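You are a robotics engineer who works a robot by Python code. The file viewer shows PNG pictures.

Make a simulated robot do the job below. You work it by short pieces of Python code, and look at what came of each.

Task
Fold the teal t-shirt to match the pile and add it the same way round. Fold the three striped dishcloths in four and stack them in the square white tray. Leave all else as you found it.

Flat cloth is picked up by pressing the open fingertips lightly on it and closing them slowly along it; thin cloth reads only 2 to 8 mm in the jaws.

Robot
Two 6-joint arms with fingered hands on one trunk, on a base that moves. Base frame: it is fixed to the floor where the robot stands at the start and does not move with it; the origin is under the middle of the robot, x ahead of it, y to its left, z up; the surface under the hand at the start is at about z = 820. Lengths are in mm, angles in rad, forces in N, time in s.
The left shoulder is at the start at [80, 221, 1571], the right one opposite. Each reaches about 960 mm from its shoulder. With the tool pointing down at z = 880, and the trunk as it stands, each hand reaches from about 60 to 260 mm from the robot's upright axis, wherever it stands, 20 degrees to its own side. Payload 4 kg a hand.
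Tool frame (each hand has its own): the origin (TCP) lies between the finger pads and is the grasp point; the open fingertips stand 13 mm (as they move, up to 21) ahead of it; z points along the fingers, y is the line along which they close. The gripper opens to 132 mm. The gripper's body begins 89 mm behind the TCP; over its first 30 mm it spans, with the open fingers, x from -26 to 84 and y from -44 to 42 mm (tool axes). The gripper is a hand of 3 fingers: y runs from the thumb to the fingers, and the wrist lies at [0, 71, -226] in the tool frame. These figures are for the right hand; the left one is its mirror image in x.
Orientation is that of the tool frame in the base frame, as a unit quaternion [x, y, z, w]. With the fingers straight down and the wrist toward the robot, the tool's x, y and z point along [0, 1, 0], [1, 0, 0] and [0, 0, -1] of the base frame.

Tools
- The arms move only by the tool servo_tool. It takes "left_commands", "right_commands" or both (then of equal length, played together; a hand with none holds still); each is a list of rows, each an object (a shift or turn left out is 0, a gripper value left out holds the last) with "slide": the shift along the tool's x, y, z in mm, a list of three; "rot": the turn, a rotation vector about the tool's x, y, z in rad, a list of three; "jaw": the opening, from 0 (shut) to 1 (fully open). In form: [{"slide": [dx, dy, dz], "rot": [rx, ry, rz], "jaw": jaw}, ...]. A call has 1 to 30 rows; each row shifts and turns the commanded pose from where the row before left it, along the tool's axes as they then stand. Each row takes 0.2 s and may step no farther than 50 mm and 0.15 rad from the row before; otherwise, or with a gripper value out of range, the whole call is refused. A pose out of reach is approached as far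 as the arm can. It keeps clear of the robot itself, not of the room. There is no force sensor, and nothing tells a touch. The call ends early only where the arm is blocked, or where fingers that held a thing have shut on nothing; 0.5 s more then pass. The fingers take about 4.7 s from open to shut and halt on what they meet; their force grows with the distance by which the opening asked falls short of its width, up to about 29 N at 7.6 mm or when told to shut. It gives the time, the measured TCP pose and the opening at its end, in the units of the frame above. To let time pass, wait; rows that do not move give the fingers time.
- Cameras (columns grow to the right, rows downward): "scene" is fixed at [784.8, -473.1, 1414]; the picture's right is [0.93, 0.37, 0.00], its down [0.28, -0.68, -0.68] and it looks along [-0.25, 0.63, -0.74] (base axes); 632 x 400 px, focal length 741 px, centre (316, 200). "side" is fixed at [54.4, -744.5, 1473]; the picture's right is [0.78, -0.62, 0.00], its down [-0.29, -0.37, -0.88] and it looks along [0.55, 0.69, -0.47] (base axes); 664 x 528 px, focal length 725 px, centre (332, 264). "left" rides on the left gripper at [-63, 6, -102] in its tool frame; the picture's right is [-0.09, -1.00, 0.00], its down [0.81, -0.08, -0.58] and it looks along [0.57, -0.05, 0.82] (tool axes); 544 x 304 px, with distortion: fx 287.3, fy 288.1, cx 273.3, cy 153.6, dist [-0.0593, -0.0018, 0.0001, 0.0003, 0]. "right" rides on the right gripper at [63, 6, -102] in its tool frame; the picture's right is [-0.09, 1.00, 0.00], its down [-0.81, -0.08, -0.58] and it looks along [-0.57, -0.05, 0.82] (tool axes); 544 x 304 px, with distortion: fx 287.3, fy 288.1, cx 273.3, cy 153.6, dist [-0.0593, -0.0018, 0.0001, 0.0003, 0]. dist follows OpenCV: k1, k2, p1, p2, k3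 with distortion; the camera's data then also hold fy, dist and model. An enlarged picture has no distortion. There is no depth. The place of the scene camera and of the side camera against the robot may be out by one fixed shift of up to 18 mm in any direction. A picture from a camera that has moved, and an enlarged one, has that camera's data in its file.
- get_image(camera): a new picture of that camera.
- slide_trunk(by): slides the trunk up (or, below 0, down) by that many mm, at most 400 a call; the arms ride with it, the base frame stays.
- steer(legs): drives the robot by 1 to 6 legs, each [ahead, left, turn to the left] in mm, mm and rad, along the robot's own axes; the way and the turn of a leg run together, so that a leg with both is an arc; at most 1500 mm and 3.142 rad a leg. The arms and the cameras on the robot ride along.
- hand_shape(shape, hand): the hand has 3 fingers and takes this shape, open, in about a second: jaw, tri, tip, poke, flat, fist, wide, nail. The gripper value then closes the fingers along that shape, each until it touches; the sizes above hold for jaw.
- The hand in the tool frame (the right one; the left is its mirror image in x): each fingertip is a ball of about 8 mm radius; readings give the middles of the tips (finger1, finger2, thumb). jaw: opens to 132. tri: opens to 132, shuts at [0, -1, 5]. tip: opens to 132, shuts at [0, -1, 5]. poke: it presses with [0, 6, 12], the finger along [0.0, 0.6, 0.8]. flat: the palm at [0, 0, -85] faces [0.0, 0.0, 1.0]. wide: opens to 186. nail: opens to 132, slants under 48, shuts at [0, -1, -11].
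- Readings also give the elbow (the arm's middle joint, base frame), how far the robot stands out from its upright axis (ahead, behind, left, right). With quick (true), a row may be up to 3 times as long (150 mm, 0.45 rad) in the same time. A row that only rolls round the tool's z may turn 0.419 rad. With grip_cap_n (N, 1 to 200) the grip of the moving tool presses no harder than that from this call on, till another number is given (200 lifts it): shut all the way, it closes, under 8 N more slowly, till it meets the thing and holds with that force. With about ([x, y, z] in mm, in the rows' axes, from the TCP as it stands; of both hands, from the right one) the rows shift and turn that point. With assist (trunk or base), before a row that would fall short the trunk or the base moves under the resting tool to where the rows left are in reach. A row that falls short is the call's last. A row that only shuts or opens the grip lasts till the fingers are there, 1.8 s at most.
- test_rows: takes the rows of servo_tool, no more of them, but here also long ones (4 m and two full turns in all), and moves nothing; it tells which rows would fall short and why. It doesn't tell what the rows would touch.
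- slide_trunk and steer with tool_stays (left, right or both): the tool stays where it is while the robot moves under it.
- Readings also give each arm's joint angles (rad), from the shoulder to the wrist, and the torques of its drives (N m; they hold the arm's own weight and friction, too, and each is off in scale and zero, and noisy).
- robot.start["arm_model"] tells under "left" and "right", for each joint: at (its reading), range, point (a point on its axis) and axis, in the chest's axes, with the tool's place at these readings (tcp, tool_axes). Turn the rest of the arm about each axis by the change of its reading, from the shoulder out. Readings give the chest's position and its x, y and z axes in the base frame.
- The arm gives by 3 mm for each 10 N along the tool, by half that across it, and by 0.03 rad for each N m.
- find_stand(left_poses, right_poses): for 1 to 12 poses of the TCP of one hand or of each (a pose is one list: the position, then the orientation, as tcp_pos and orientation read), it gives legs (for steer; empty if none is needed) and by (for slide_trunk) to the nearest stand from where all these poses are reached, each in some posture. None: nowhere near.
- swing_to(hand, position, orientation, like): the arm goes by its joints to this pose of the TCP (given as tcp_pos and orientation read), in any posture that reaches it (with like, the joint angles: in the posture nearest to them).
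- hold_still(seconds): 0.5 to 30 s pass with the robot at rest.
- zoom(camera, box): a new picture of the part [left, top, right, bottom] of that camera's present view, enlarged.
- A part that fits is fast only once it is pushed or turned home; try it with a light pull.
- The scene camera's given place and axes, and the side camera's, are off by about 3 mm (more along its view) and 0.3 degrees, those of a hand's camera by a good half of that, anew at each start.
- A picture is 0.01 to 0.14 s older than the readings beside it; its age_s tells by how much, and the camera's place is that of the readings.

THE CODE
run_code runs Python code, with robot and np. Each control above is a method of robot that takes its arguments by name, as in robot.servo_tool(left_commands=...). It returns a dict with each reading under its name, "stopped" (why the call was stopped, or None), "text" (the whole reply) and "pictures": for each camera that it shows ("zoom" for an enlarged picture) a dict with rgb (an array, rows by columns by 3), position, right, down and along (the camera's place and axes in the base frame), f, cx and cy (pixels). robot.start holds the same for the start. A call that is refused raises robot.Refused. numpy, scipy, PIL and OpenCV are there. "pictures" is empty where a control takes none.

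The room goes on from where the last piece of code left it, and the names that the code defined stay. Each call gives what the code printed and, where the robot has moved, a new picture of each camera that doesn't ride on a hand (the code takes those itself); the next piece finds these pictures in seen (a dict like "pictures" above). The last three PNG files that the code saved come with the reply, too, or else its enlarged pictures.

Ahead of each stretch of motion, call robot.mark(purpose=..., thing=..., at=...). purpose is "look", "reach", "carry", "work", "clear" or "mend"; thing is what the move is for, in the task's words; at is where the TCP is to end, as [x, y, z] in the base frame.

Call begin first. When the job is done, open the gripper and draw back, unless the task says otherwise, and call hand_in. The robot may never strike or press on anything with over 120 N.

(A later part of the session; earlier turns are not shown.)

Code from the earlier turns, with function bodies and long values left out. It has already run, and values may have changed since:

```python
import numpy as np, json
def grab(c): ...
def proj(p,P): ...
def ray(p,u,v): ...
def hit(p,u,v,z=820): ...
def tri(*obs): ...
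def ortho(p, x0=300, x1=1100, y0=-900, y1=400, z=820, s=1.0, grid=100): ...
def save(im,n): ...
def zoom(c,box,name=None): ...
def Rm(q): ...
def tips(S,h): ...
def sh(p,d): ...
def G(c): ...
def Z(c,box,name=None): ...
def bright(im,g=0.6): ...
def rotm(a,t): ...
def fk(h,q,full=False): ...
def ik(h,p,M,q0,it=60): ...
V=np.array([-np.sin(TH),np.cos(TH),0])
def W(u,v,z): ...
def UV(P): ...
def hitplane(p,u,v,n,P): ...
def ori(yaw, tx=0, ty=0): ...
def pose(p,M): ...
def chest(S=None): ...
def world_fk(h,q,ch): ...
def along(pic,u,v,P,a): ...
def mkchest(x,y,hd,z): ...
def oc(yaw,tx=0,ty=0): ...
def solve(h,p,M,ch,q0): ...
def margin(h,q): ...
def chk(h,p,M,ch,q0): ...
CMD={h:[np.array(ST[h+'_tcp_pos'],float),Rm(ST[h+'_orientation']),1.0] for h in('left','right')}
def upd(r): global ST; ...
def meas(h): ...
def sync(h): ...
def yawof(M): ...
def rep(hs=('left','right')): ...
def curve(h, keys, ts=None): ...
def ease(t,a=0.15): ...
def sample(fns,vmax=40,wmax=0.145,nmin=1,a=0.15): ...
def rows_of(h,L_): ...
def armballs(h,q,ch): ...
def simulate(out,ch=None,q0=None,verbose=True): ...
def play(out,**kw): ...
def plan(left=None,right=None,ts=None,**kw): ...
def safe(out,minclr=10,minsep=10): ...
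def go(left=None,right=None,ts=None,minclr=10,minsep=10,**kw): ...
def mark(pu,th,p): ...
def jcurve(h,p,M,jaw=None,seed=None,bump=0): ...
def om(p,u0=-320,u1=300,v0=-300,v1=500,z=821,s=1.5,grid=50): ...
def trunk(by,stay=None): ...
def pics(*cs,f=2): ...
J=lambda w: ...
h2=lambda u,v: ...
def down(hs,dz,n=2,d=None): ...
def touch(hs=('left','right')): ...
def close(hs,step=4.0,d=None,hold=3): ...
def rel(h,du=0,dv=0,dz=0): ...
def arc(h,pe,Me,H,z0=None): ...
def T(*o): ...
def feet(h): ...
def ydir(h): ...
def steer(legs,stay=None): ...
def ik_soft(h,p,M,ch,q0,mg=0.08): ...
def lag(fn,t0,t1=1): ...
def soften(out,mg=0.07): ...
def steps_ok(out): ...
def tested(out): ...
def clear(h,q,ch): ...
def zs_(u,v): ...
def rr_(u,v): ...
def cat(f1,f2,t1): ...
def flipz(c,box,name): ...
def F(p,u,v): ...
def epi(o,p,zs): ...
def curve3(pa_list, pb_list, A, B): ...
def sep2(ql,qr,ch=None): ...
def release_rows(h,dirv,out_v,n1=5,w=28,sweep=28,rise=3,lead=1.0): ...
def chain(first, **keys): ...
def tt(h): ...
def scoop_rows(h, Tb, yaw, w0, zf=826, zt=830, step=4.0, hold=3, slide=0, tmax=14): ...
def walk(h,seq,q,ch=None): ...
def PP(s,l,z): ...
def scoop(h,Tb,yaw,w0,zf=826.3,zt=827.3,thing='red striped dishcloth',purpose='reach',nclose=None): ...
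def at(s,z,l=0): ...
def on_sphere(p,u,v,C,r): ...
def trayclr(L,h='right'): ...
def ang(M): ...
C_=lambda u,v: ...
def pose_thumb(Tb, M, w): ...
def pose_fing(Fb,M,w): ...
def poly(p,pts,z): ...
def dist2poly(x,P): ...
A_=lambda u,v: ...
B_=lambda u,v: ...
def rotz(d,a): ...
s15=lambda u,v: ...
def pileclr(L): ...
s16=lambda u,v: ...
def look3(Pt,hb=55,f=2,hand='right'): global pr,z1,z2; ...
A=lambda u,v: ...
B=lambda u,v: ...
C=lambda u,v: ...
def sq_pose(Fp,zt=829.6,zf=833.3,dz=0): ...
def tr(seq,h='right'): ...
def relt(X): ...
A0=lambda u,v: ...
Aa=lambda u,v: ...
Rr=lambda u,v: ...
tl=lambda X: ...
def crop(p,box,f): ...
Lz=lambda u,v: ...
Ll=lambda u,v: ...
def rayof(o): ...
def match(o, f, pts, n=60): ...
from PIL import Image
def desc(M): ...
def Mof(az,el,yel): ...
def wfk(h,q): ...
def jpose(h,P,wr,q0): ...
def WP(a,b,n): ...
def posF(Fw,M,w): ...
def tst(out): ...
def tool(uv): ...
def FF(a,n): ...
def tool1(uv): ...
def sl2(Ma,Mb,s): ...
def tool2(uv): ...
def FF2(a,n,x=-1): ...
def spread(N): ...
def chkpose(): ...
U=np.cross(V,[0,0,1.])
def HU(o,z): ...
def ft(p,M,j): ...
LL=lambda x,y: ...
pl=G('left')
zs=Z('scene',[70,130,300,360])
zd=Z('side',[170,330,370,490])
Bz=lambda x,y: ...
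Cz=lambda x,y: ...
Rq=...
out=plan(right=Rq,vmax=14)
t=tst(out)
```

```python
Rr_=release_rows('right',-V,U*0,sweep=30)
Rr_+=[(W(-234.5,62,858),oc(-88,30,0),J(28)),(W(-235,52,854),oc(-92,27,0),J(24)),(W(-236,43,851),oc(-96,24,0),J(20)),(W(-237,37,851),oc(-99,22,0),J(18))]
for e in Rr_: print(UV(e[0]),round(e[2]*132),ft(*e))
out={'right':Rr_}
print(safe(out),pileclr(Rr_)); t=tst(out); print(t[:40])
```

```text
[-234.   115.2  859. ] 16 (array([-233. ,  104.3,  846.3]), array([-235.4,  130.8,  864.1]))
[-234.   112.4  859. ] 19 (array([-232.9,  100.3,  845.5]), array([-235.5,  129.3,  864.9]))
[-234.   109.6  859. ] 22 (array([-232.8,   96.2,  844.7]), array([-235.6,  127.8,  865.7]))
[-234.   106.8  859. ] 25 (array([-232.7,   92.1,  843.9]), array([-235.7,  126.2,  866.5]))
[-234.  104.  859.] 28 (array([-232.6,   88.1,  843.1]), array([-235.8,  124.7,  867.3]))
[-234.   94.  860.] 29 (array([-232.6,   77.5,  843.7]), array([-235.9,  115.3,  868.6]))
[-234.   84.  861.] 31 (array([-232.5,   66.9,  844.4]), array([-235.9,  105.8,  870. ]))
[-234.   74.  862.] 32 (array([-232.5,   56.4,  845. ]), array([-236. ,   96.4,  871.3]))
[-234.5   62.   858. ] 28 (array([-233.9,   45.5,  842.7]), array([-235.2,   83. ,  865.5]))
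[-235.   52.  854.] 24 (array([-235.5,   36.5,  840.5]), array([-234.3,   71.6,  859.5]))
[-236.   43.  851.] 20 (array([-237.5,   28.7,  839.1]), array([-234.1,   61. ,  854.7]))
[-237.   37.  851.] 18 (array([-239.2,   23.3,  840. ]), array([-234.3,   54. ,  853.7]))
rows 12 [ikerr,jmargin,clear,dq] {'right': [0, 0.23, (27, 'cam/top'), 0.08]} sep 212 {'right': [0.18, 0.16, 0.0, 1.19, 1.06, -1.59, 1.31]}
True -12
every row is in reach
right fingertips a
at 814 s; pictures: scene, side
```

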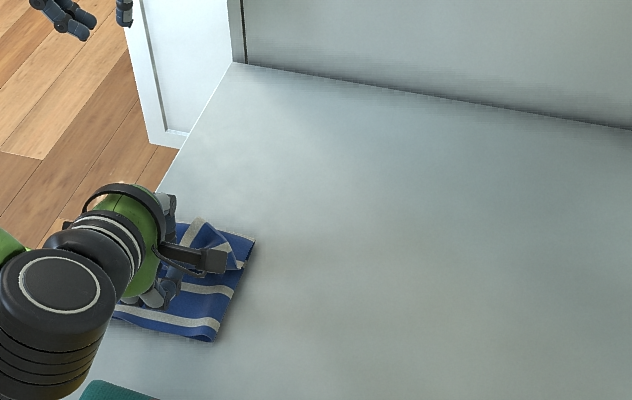

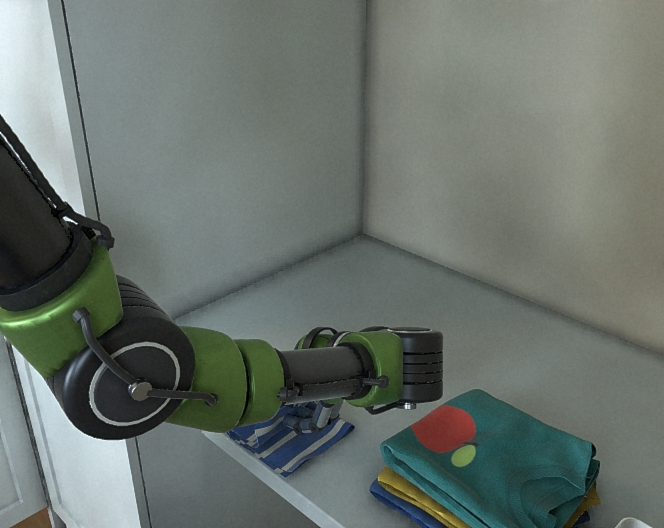

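```python
def posT(Tw,M,w): return Tw-M@np.array([0,-w/2-8,4])
ks=[(-235.5,130.5,862,-85,31,17),(-235.5,130.5,862,-85,29.5,21),(-235.5,130,862,-85,28,25),(-235.5,129,862,-86,26.5,29),(-235.5,124,861.5,-87,25,31),
    (-235.5,113,860,-88,24,31),(-235.5,101,859,-90,23,31),(-235.5,89,858,-93,22,29),(-235.5,78,857,-96,21,26),(-235.5,69,856,-99,20,22)]
Rr_=[(posT(W(u_,v_,z_),oc(y_,t_,0),w_),oc(y_,t_,0),J(w_)) for u_,v_,z_,y_,t_,w_ in ks]
for e in Rr_: print(UV(e[0]),round(e[2]*132),ft(*e))
out={'right':Rr_}
print(safe(out),pileclr(Rr_)); t=tst(out); print(t[:40])
if 'every row' in t and pileclr(Rr_)>=2:
    mark('work','blue striped dishcloth',Rr_[-1][0])
    r=play(out); chkpose()
    look3(W(-236,110,840),hb=100)
```

```text
[-234.1  114.4  856.9] 17 (array([-233.1,  102.8,  844.1]), array([-235.5,  130.5,  862. ]))
[-233.9  112.5  856.4] 21 (array([-232.7,   98.9,  842.9]), array([-235.5,  130.5,  862. ]))
[-233.8  110.1  855.9] 25 (array([-232.4,   94.4,  841.9]), array([-235.5,  130. ,  862. ]))
[-234.   107.1  855.5] 29 (array([-232.7,   89.3,  841. ]), array([-235.5,  129. ,  862. ]))
[-234.3  101.   855.2] 31 (array([-233.3,   81.9,  840.7]), array([-235.5,  124. ,  861.5]))
[-234.7   89.9  854.1] 31 (array([-234. ,   70.5,  840. ]), array([-235.5,  113. ,  860. ]))
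[-235.5   77.8  853.5] 31 (array([-235.5,   58.1,  839.7]), array([-235.5,  101. ,  859. ]))
[-236.7   66.7  853.3] 29 (array([-237.7,   47.7,  840.2]), array([-235.5,   89. ,  858. ]))
[-237.7   57.1  853.2] 26 (array([-239.6,   39.4,  841. ]), array([-235.5,   78. ,  857. ]))
[-238.5   50.   853.3] 22 (array([-241. ,   34.1,  842.1]), array([-235.5,   69. ,  856. ]))
rows 10 [ikerr,jmargin,clear,dq] {'right': [0, 0.31, (42, 'palm/top'), 0.04]} sep 208 {'right': [0.13, 0.13, 0.0, 1.25, 1.04, -1.56, 1.36]}
True -6
every row is in reach
right fingertips a
at 814 s; pictures: scene, side
```

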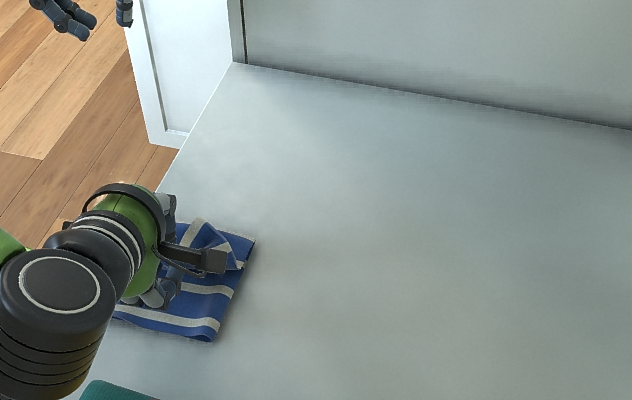

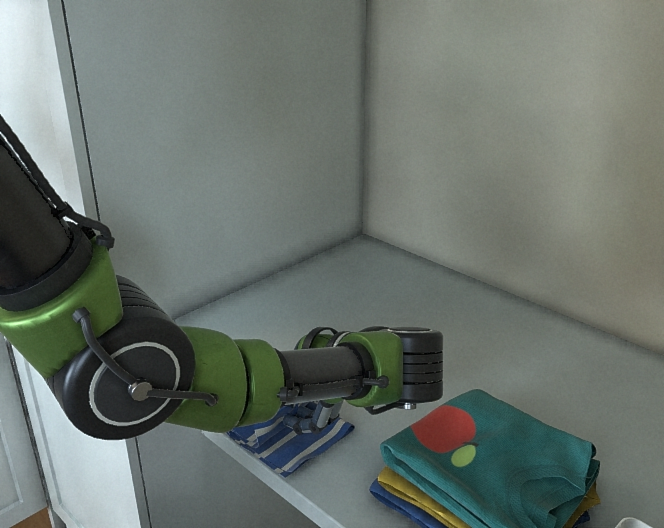

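```python
s_=G('scene'); d_=G('side')
print(HU((s_,92,381),885),HU((s_,160,400),885))
print(T((s_,90,382),(d_,382,443)), HU((d_,478,390),888),HU((d_,371,484),830),HU((d_,379,470),850))
print([pileclr([e]) for e in Rr_])
```

```text
[-231.5  -35.6  885. ] [-172.3  -36.9  885. ]
(array([-229.6,  -38.2,  893.4]), [2.2, 2.2]) [-59.  -54.8 888. ] [-238.3  -28.6  830. ] [-229.8  -33.3  850. ]
[44, 43, 42, 40, 37, 28, 18, 8, -1, -6]
at 814 s; pictures: none, as the robot has not moved
```

```python
ks[-1]=(-235.5,71,856,-99,20,22)
Rr_=[(posT(W(u_,v_,z_),oc(y_,t_,0),w_),oc(y_,t_,0),J(w_)) for u_,v_,z_,y_,t_,w_ in ks]
mark('work','blue striped dishcloth',Rr_[-1][0])
r=play({'right':Rr_}); chkpose()
look3(W(-236,110,840),hb=100)
```

```text
left [-391.4  342.9  951.9] err 2.6 0.008 w 31.5 [-0.855, -0.639, 0.0, 2.213, -0.927, -1.185, -1.843]
right [-239.6   51.3  853. ] err 1.4 0.005 w 20.3 [0.131, 0.115, 0.0, 1.272, 1.037, -1.56, 1.367]
stopped None
at 817 s; pictures: scene, side, a.png, b.png, c.png
```

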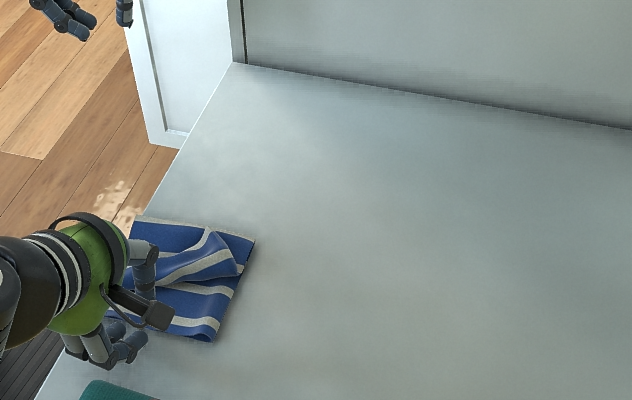

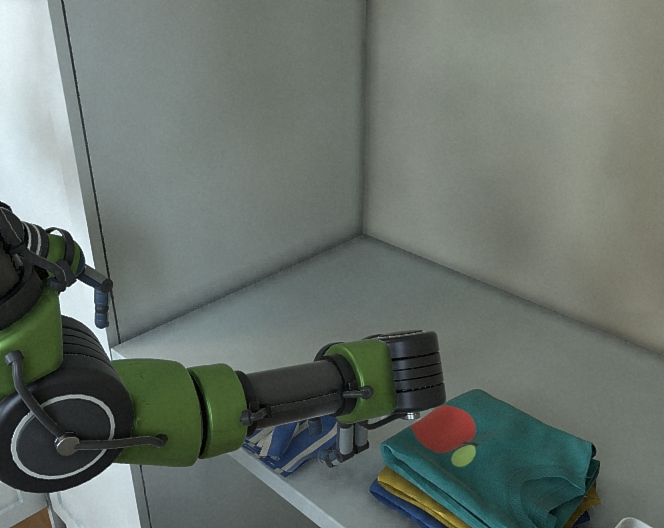

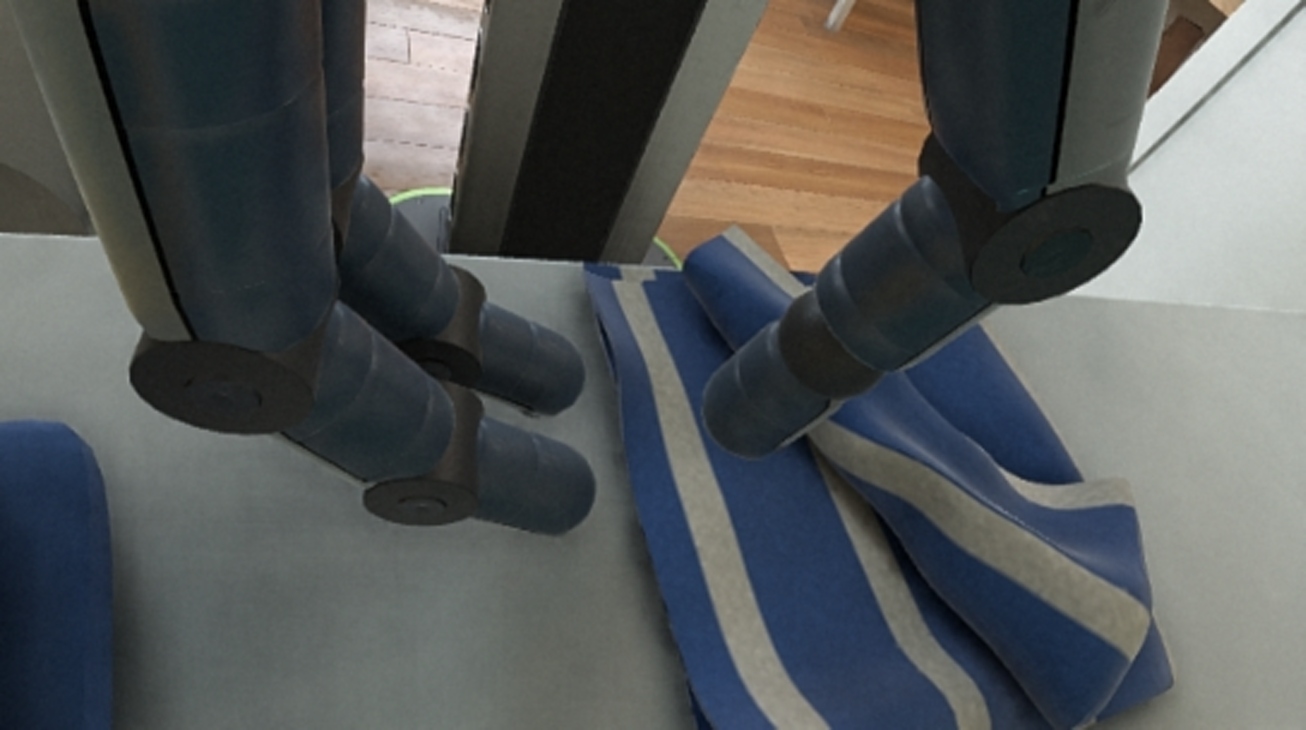

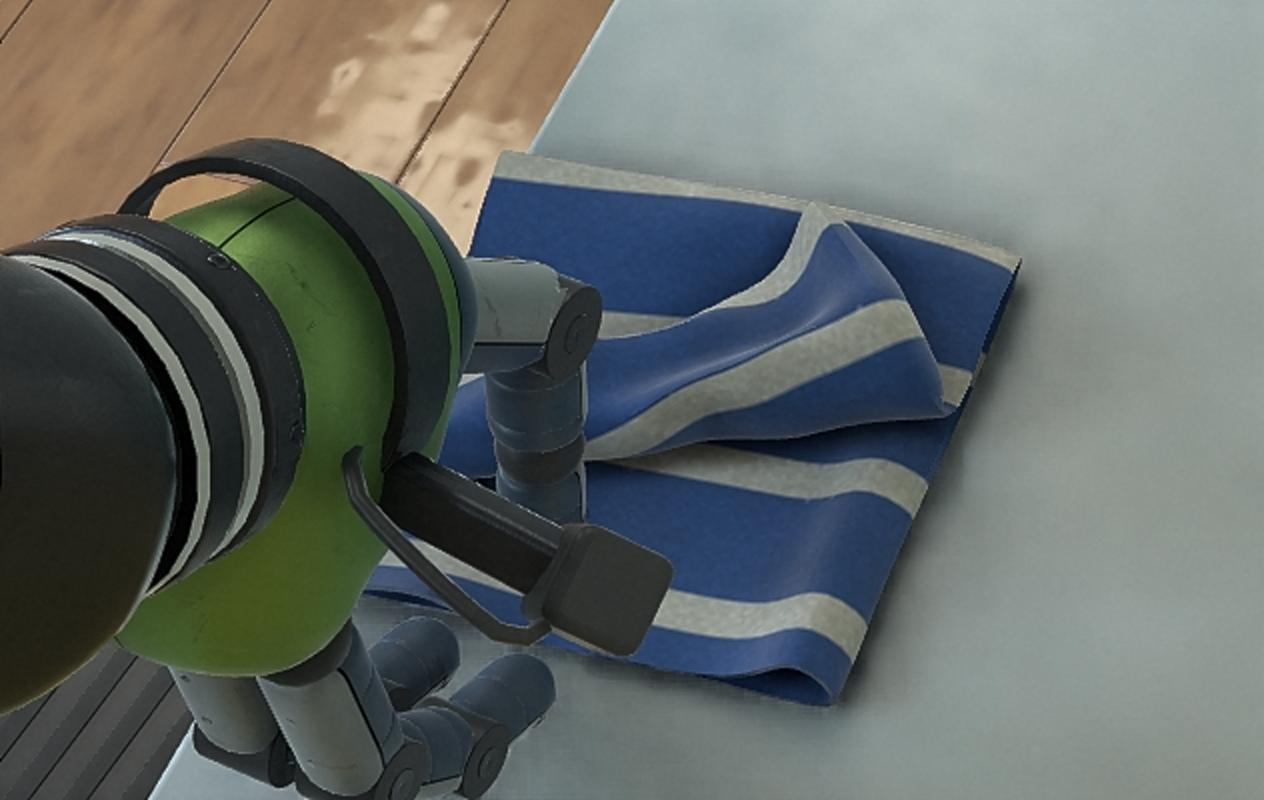

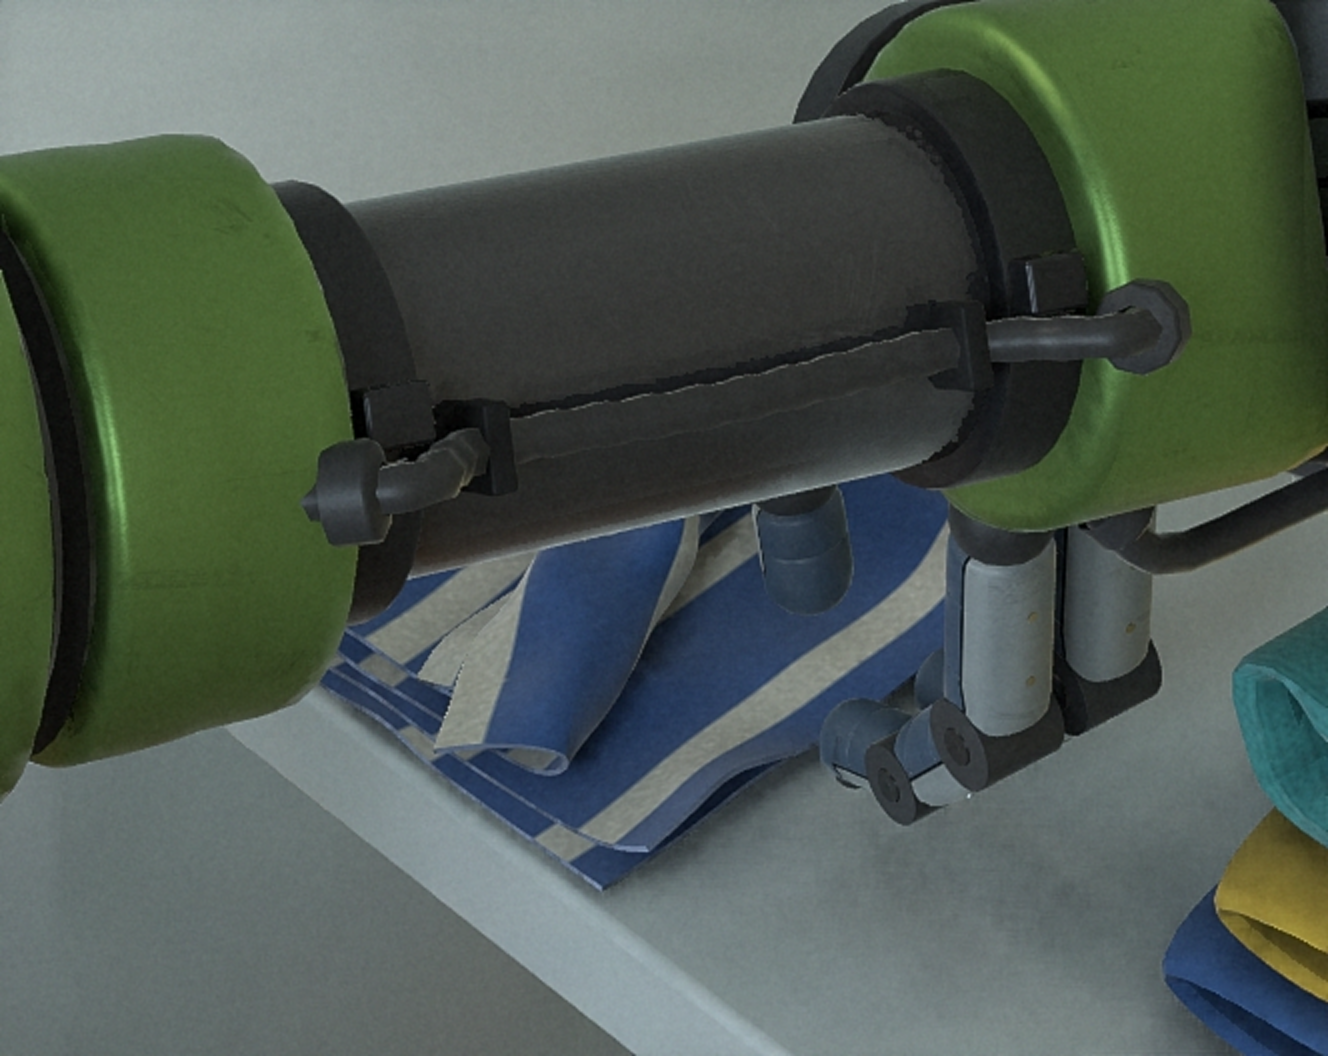

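```python
print('far corner',T(A(1128,480),B(815,201)))
print('far b1 inner',T(A(1135,505),B(843,224)))
print('far b2',T(A(1148,610),B(903,298)),T(A(1132,661),B(920,337)))
print('far hinge',T(A(1080,728),B(945,415)))
print('near corner',T(A(735,226),C(435,750)),'near b1',T(A(721,235),C(487,744)),'near hinge',T(A(683,268),C(567,762)))
edgeB=[(815,201),(800,222),(785,255),(755,283),(715,305),(680,325),(640,336),(600,340)]
for a in [(1085,482),(1040,483),(1000,466),(960,432),(925,400)]:
    print(a,match(A(*a),B,edgeB))
pl=G('left'); Image.fromarray(pl['rgb']).resize((1306,730),Image.LANCZOS).save('a.png')
x_,y_=proj(pl,W(-236,130,845)); print(x_,y_)
zl=Z('left',[int(x_-60),int(y_-40),int(x_+60),min(304,int(y_+40))])
Image.fromarray(zl['rgb']).resize((zl['rgb'].shape[1]*2,zl['rgb'].shape[0]*2),Image.LANCZOS).save('b.png')
```

```text
far corner (array([-213. ,  167.3,  852.7]), [0.2, 0.2])
far b1 inner (array([-205.7,  163.1,  852.7]), [1.6, 1.6])
far b2 (array([-184.7,  146. ,  853.2]), [1.6, 1.6]) (array([-177.7,  138.3,  850.2]), [1.0, 1.0])
far hinge (array([-169.1,  127.4,  839.8]), [1.9, 1.9])
near corner (array([-305.3,  101.9,  834. ]), [0.3, 0.3]) near b1 (array([-298.8,   94. ,  836.4]), [0.3, 0.3]) near hinge (array([-289.3,   81.5,  833.3]), [0.0, 0.0])
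(1085, 482) (0.0, array([-220.6,  182. ,  833.7]), array([815., 201.]))
(1040, 483) (0.0, array([-225.5,  178.3,  824.1]), array([794.41, 234.31]))
(1000, 466) (0.0, array([-226.4,  148.3,  837.4]), array([738.05, 292.32]))
(960, 432) (0.0, array([-231.9,  129. ,  846.7]), array([678.64, 325.37]))
(925, 400) (0.0, array([-240.6,  123.3,  846.7]), array([633.22, 336.68]))
327.64698637633285 237.20784244603817
at 817 s; pictures: a.png, b.png
```

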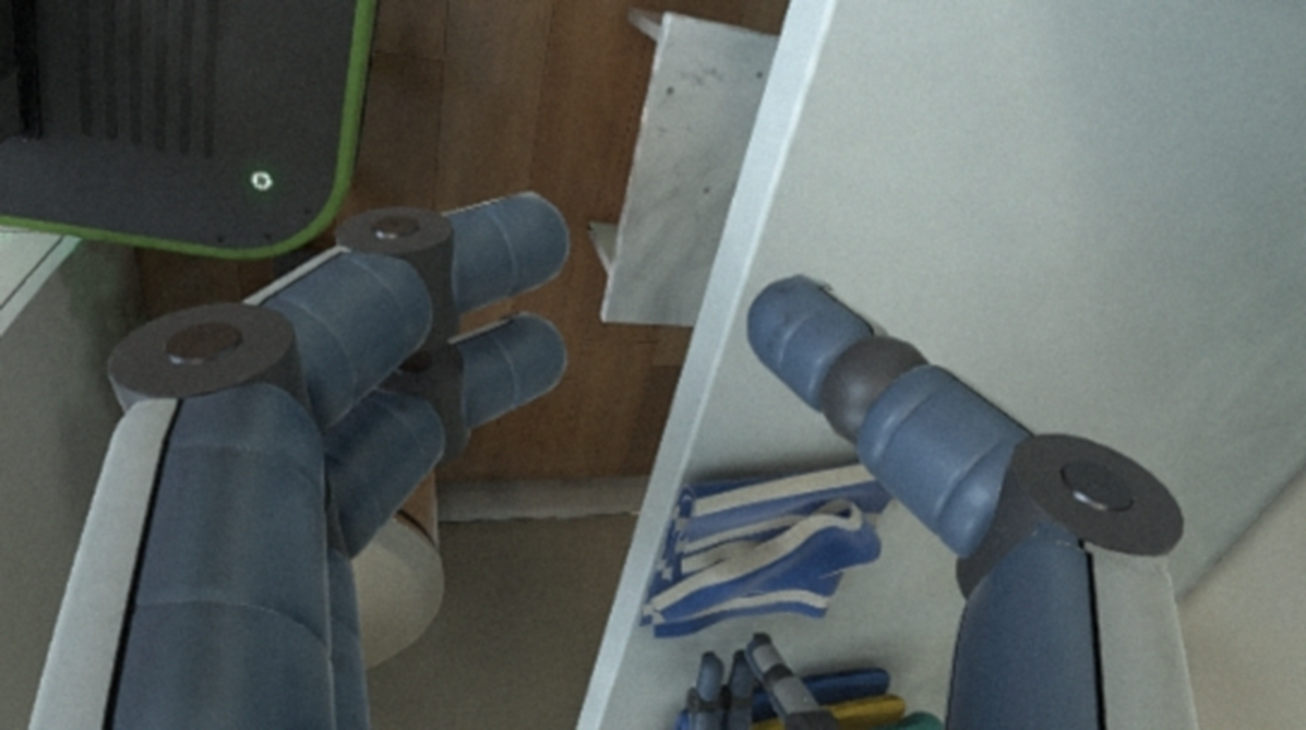

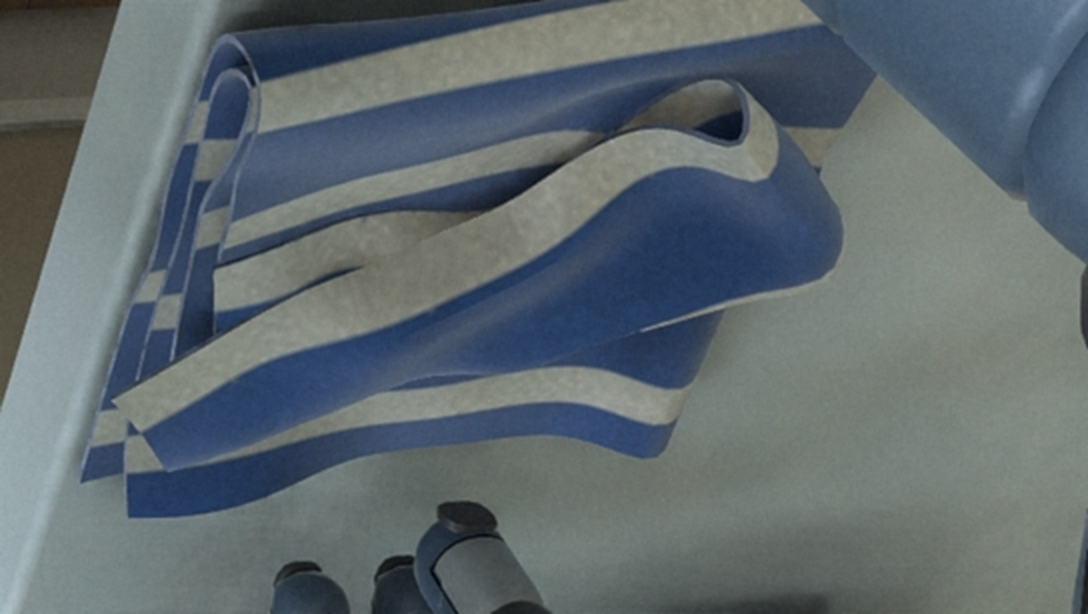

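```python
ZL=lambda x,y:(zl,(x+0.5)/2-0.5,(y+0.5)/2-0.5)
up=[(748,110),(745,140),(690,132),(640,128),(590,145),(540,180),(480,210),(420,242),(350,270),(280,300),(200,345),(111,401)]
for b in [(815,201),(803,215),(795,237),(785,255),(755,283),(715,305)]:
    print('upper',b,match(B(*b),ZL,up))
print('loop',T(B(822,205),ZL(748,105)),T(A(1128,480),ZL(745,110)),T(A(1128,480),ZL(722,80)))
lo=[(748,100),(722,80),(690,82),(660,100),(615,135)]
for a in [(1128,480),(1110,480),(1085,482),(1060,484)]:
    print('A',a,match(A(*a),ZL,lo),match(A(*a),ZL,up))
print('near corner',T(ZL(111,401),C(435,750)),'inner corner',T(ZL(214,269),C(418,675)))
print('b4 near end',T(ZL(260,131),B(493,177)),T(ZL(257,82),B(502,150)))
b4=[(260,131),(400,108),(560,82),(700,50),(815,25)]
for b in [(600,190),(700,200),(790,209),(900,232)]:
    print('b4 edge',b,match(B(*b),ZL,b4))
print('b3',T(ZL(790,128),B(945,367)),T(ZL(838,128),B(972,374)))
```

```text
upper (815, 201) (0.0, array([-214.8,  171.3,  847.5]), array([740.34, 139.32]))
upper (803, 215) (0.0, array([-217.3,  169. ,  844.3]), array([713.31, 135.39]))
upper (795, 237) (0.0, array([-218.6,  165.5,  840. ]), array([687.46, 131.8 ]))
upper (785, 255) (0.0, array([-220.3,  162.4,  836.5]), array([662.88, 129.83]))
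upper (755, 283) (0.0, array([-225.9,  156. ,  831.9]), array([609.49, 138.37]))
upper (715, 305) (0.0, array([-232.9,  148.1,  830.8]), array([556.95, 168.14]))
loop (array([-213.6,  174.5,  843.5]), [1.1, 1.1]) (array([-215.5,  177.4,  846.7]), [0.5, 0.5]) (array([-217.6,  181.2,  843.5]), [2.2, 2.2])
A (1128, 480) (0.4, array([-215.5,  179. ,  846. ]), array([748., 100.])) (0.6, array([-215.3,  177.5,  846.8]), array([748., 110.]))
A (1110, 480) (0.0, array([-217.2,  178.7,  842.2]), array([728.61,  85.08])) (0.0, array([-215.8,  171. ,  846.8]), array([732.88, 138.24]))
A (1085, 482) (0.0, array([-219.2,  175.3,  838. ]), array([699.22,  81.42])) (0.0, array([-217.6,  167.8,  842.7]), array([704.92, 134.17]))
A (1060, 484) (0.0, array([-220.5,  169.8,  835. ]), array([672.2 ,  92.68])) (0.0, array([-219.3,  164.4,  838.7]), array([677.29, 130.98]))
near corner (array([-305.9,  101. ,  834.5]), [0.1, 0.1]) inner corner (array([-290.3,  125.2,  827.9]), [0.4, 0.4])
b4 near end (array([-296.7,  167.6,  835.9]), [0.4, 0.4]) (array([-299.1,  177.3,  834.5]), [0.3, 0.3])
b4 edge (600, 190) (0.0, array([-270.9,  170.7,  835.3]), array([408.14, 106.68]))
b4 edge (700, 200) (0.0, array([-246.5,  173.9,  835.3]), array([546.44,  84.2 ]))
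b4 edge (790, 209) (0.2, array([-225.2,  177.5,  834.4]), array([662.03,  58.68]))
b4 edge (900, 232) (0.0, array([-198.3,  179.8,  831.6]), array([793.56,  29.66]))
b3 (array([-178.2,  147.8,  824.7]), [1.7, 1.7]) (array([-170. ,  147.7,  826. ]), [0.2, 0.2])
at 817 s; pictures: none, as the robot has not moved
```

```python
Mt=oc(-62,-25,0)
Tp=W(-223,197,845)
Rq=[(W(-236,66,886),oc(-94,14,0),J(30)),(W(-222,130,900),oc(-76,-6,0),J(44)),(posT(Tp+np.array([0,0,18.]),Mt,50),Mt,J(50)),(posT(Tp,Mt,50),Mt,J(50))]
out=plan(right=Rq,vmax=20)
for e in out['right'][::2]: print(UV(e[0]),round(e[2]*132),ft(*e))
print(safe(out),pileclr(out['right'][1:])); t=tst(out); print(t[:40])
if 'every row' in t:
    mark('mend','blue striped dishcloth',Rq[-1][0])
    r=play(out); chkpose()
    look3(W(-215,160,845),hb=75)
```

```text
[-238.2   54.   859.5] 30 (array([-241. ,   34.1,  847.2]), array([-234.9,   76.8,  863.2]))
[-235.2   70.3  888.1] 44 (array([-236.4,   42.1,  876.8]), array([-233.8,  100.4,  890.7]))
[-229.9   95.6  896.2] 44 (array([-227.5,   66.2,  888.8]), array([-232.3,  125.8,  894.6]))
[-224.   122.   899.7] 44 (array([-217.9,   92.4,  896.5]), array([-229.9,  151.1,  894. ]))
[-217.7  145.7  898.3] 50 (array([-207.4,  114. ,  900. ]), array([-227.4,  175.7,  887.8]))
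[-211.2  167.4  889.4] 50 (array([-197.8,  137.6,  896. ]), array([-223.3,  194.4,  874.3]))
[-209.8  172.1  869.1] 50 (array([-194.7,  143.8,  878.5]), array([-223. ,  197. ,  851.5]))
rows 14 [ikerr,jmargin,clear,dq] {'right': [0, 0.34, (51, 'palm/top'), 0.08]} sep 128 {'right': [-0.52, 0.27, 0.0, 1.23, 0.26, -1.52, 1.47]}
True 11
every row is in reach
right fingertips a
left [-391.4  343.4  951.9] err 2.1 0.008 w 31.5 [-0.857, -0.639, 0.0, 2.213, -0.927, -1.187, -1.841]
right [-210.5  171.9  863. ] err 0.9 0.006 w 48.9 [-0.529, 0.26, 0.0, 1.25, 0.26, -1.531, 1.48]
stopped None
at 820 s; pictures: scene, side, a.png, b.png, c.png
```

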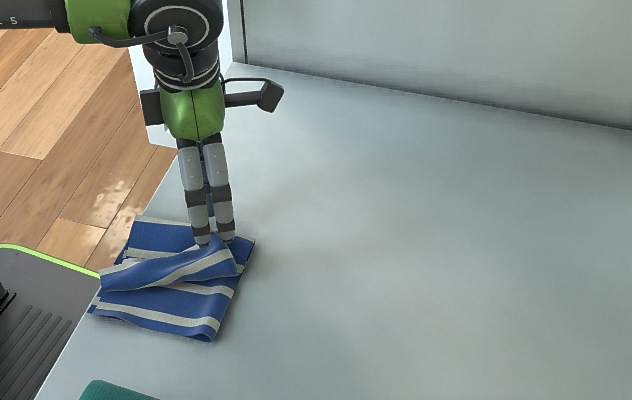

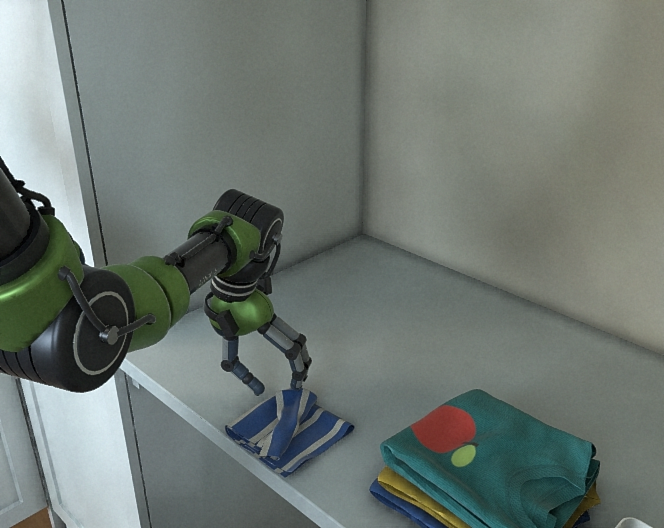

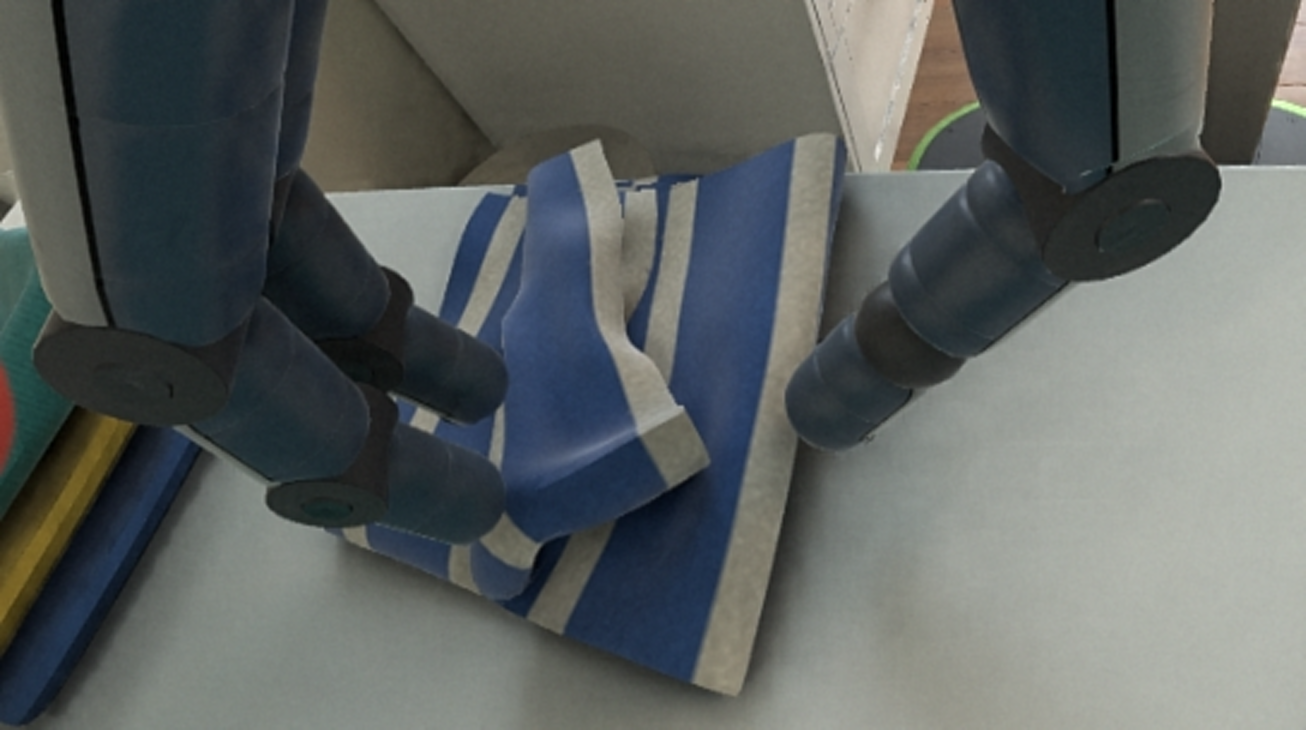

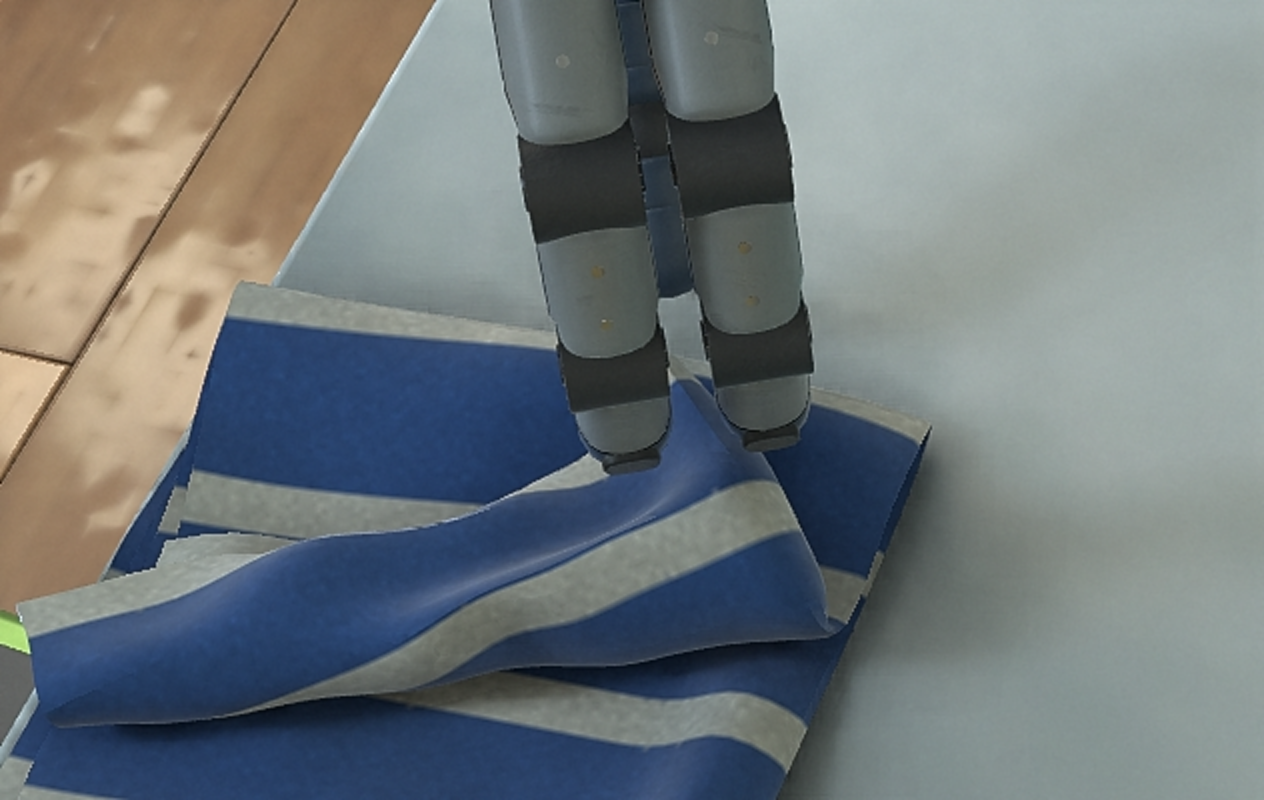

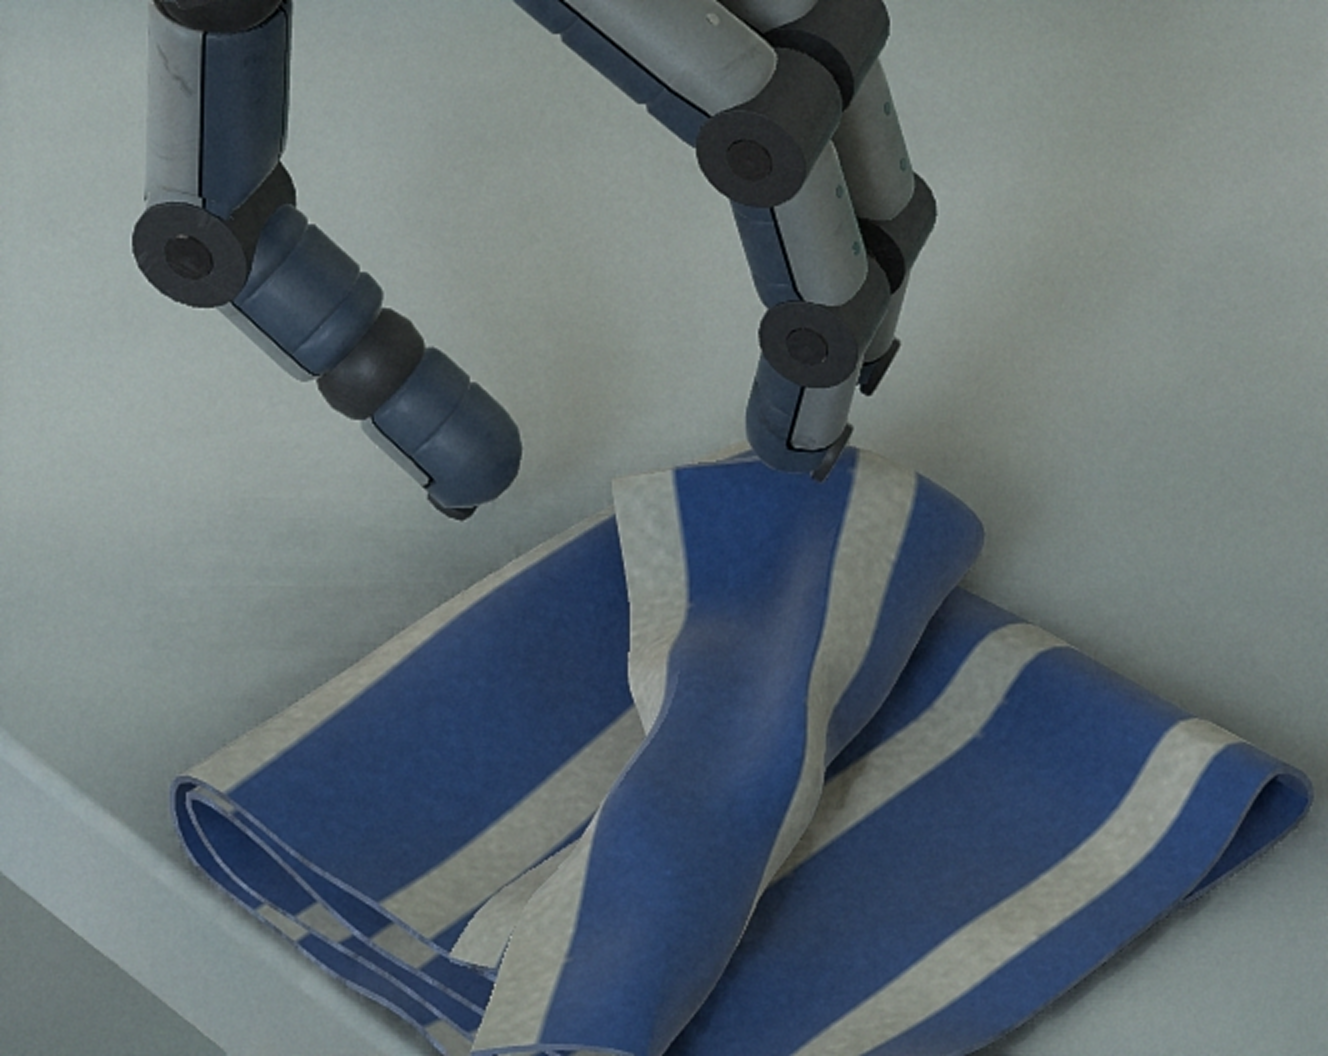

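```python
print('top',T(A(682,406),C(613,480)),T(A(682,406),C(613,480),ZL(742,143)))
print('b1 inner top',T(A(638,433),C(675,469)))
print('bottom',T(A(709,464),ZL(735,84)),T(A(709,464),ZL(722,80)),T(A(709,464),ZL(748,100)))
print('mid',T(A(693,430),ZL(748,115)))
print('thumb',ft(*CMD['right']), T(A(830,405),C(478,455)))
print('crest',T(A(738,696),B(932,427)), HU(A(797,445),830),HU(A(820,330),830))
```

```text
top (array([-215.5,  171.1,  849.4]), [0.4, 0.4]) (array([-215.4,  171.4,  849. ]), [0.7, 0.4, 0.5])
b1 inner top (array([-208. ,  164.8,  850.9]), [0.4, 0.4])
bottom (array([-209.3,  172.7,  835.8]), [0.7, 0.7]) (array([-210.1,  171.5,  833.5]), [0.7, 0.7]) (array([-208.8,  173.5,  839.2]), [1.5, 1.5])
mid (array([-212.2,  172.7,  844.3]), [0.6, 0.6])
thumb (array([-194.7,  143.8,  872. ]), array([-223.,  197.,  845.])) (array([-222.2,  197.2,  843.8]), [0.0, 0.0])
crest (array([-170.2,  187.3,  821.2]), [0.5, 0.5]) [-218.4  188.1  830. ] [-245.7  186.   830. ]
at 820 s; pictures: none, as the robot has not moved
```

```python
Sx=np.array([-195.5,123.3,830]); ed=np.array([0.358,-0.934,0]); eh=np.array([-0.934,-0.358,0])
def TB(d,h,al=1.5): return W(*(Sx+ed*(d-8.5)+np.array([0,0,h])+eh*al))
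pts=[(-62,13.5),(-55,13),(-49.5,13),(-47.5,16),(-45.5,22),(-42,29.5),(-37,36.5),(-30,42.5)]
seq=[(posT(TB(d,h),Mt,50),Mt,J(50)) for d,h in pts]
for e in seq: print(ft(*e))
mark('mend','blue striped dishcloth',seq[-1][0])
r=play({'right':seq}); chkpose()
look3(W(-210,140,850),hb=80)
```

```text
(array([-193.9,  135.4,  870.5]), array([-222.1,  188.6,  843.5]))
(array([-191.4,  128.9,  870. ]), array([-219.6,  182.1,  843. ]))
(array([-189.4,  123.7,  870. ]), array([-217.7,  176.9,  843. ]))
(array([-188.7,  121.9,  873. ]), array([-216.9,  175.1,  846. ]))
(array([-188.,  120.,  879.]), array([-216.2,  173.2,  852. ]))
(array([-186.7,  116.7,  886.5]), array([-215. ,  169.9,  859.5]))
(array([-184.9,  112.1,  893.5]), array([-213.2,  165.3,  866.5]))
(array([-182.4,  105.5,  899.5]), array([-210.7,  158.7,  872.5]))
left [-391.4  343.4  951.9] err 2.1 0.008 w 31.5 [-0.857, -0.639, 0.0, 2.213, -0.927, -1.187, -1.841]
right [-198.7  133.7  889.3] err 1.5 0.006 w 48.9 [-0.443, 0.241, 0.0, 1.353, 0.26, -1.634, 1.419]
stopped None
at 822 s; pictures: scene, side, a.png, b.png, c.png
```

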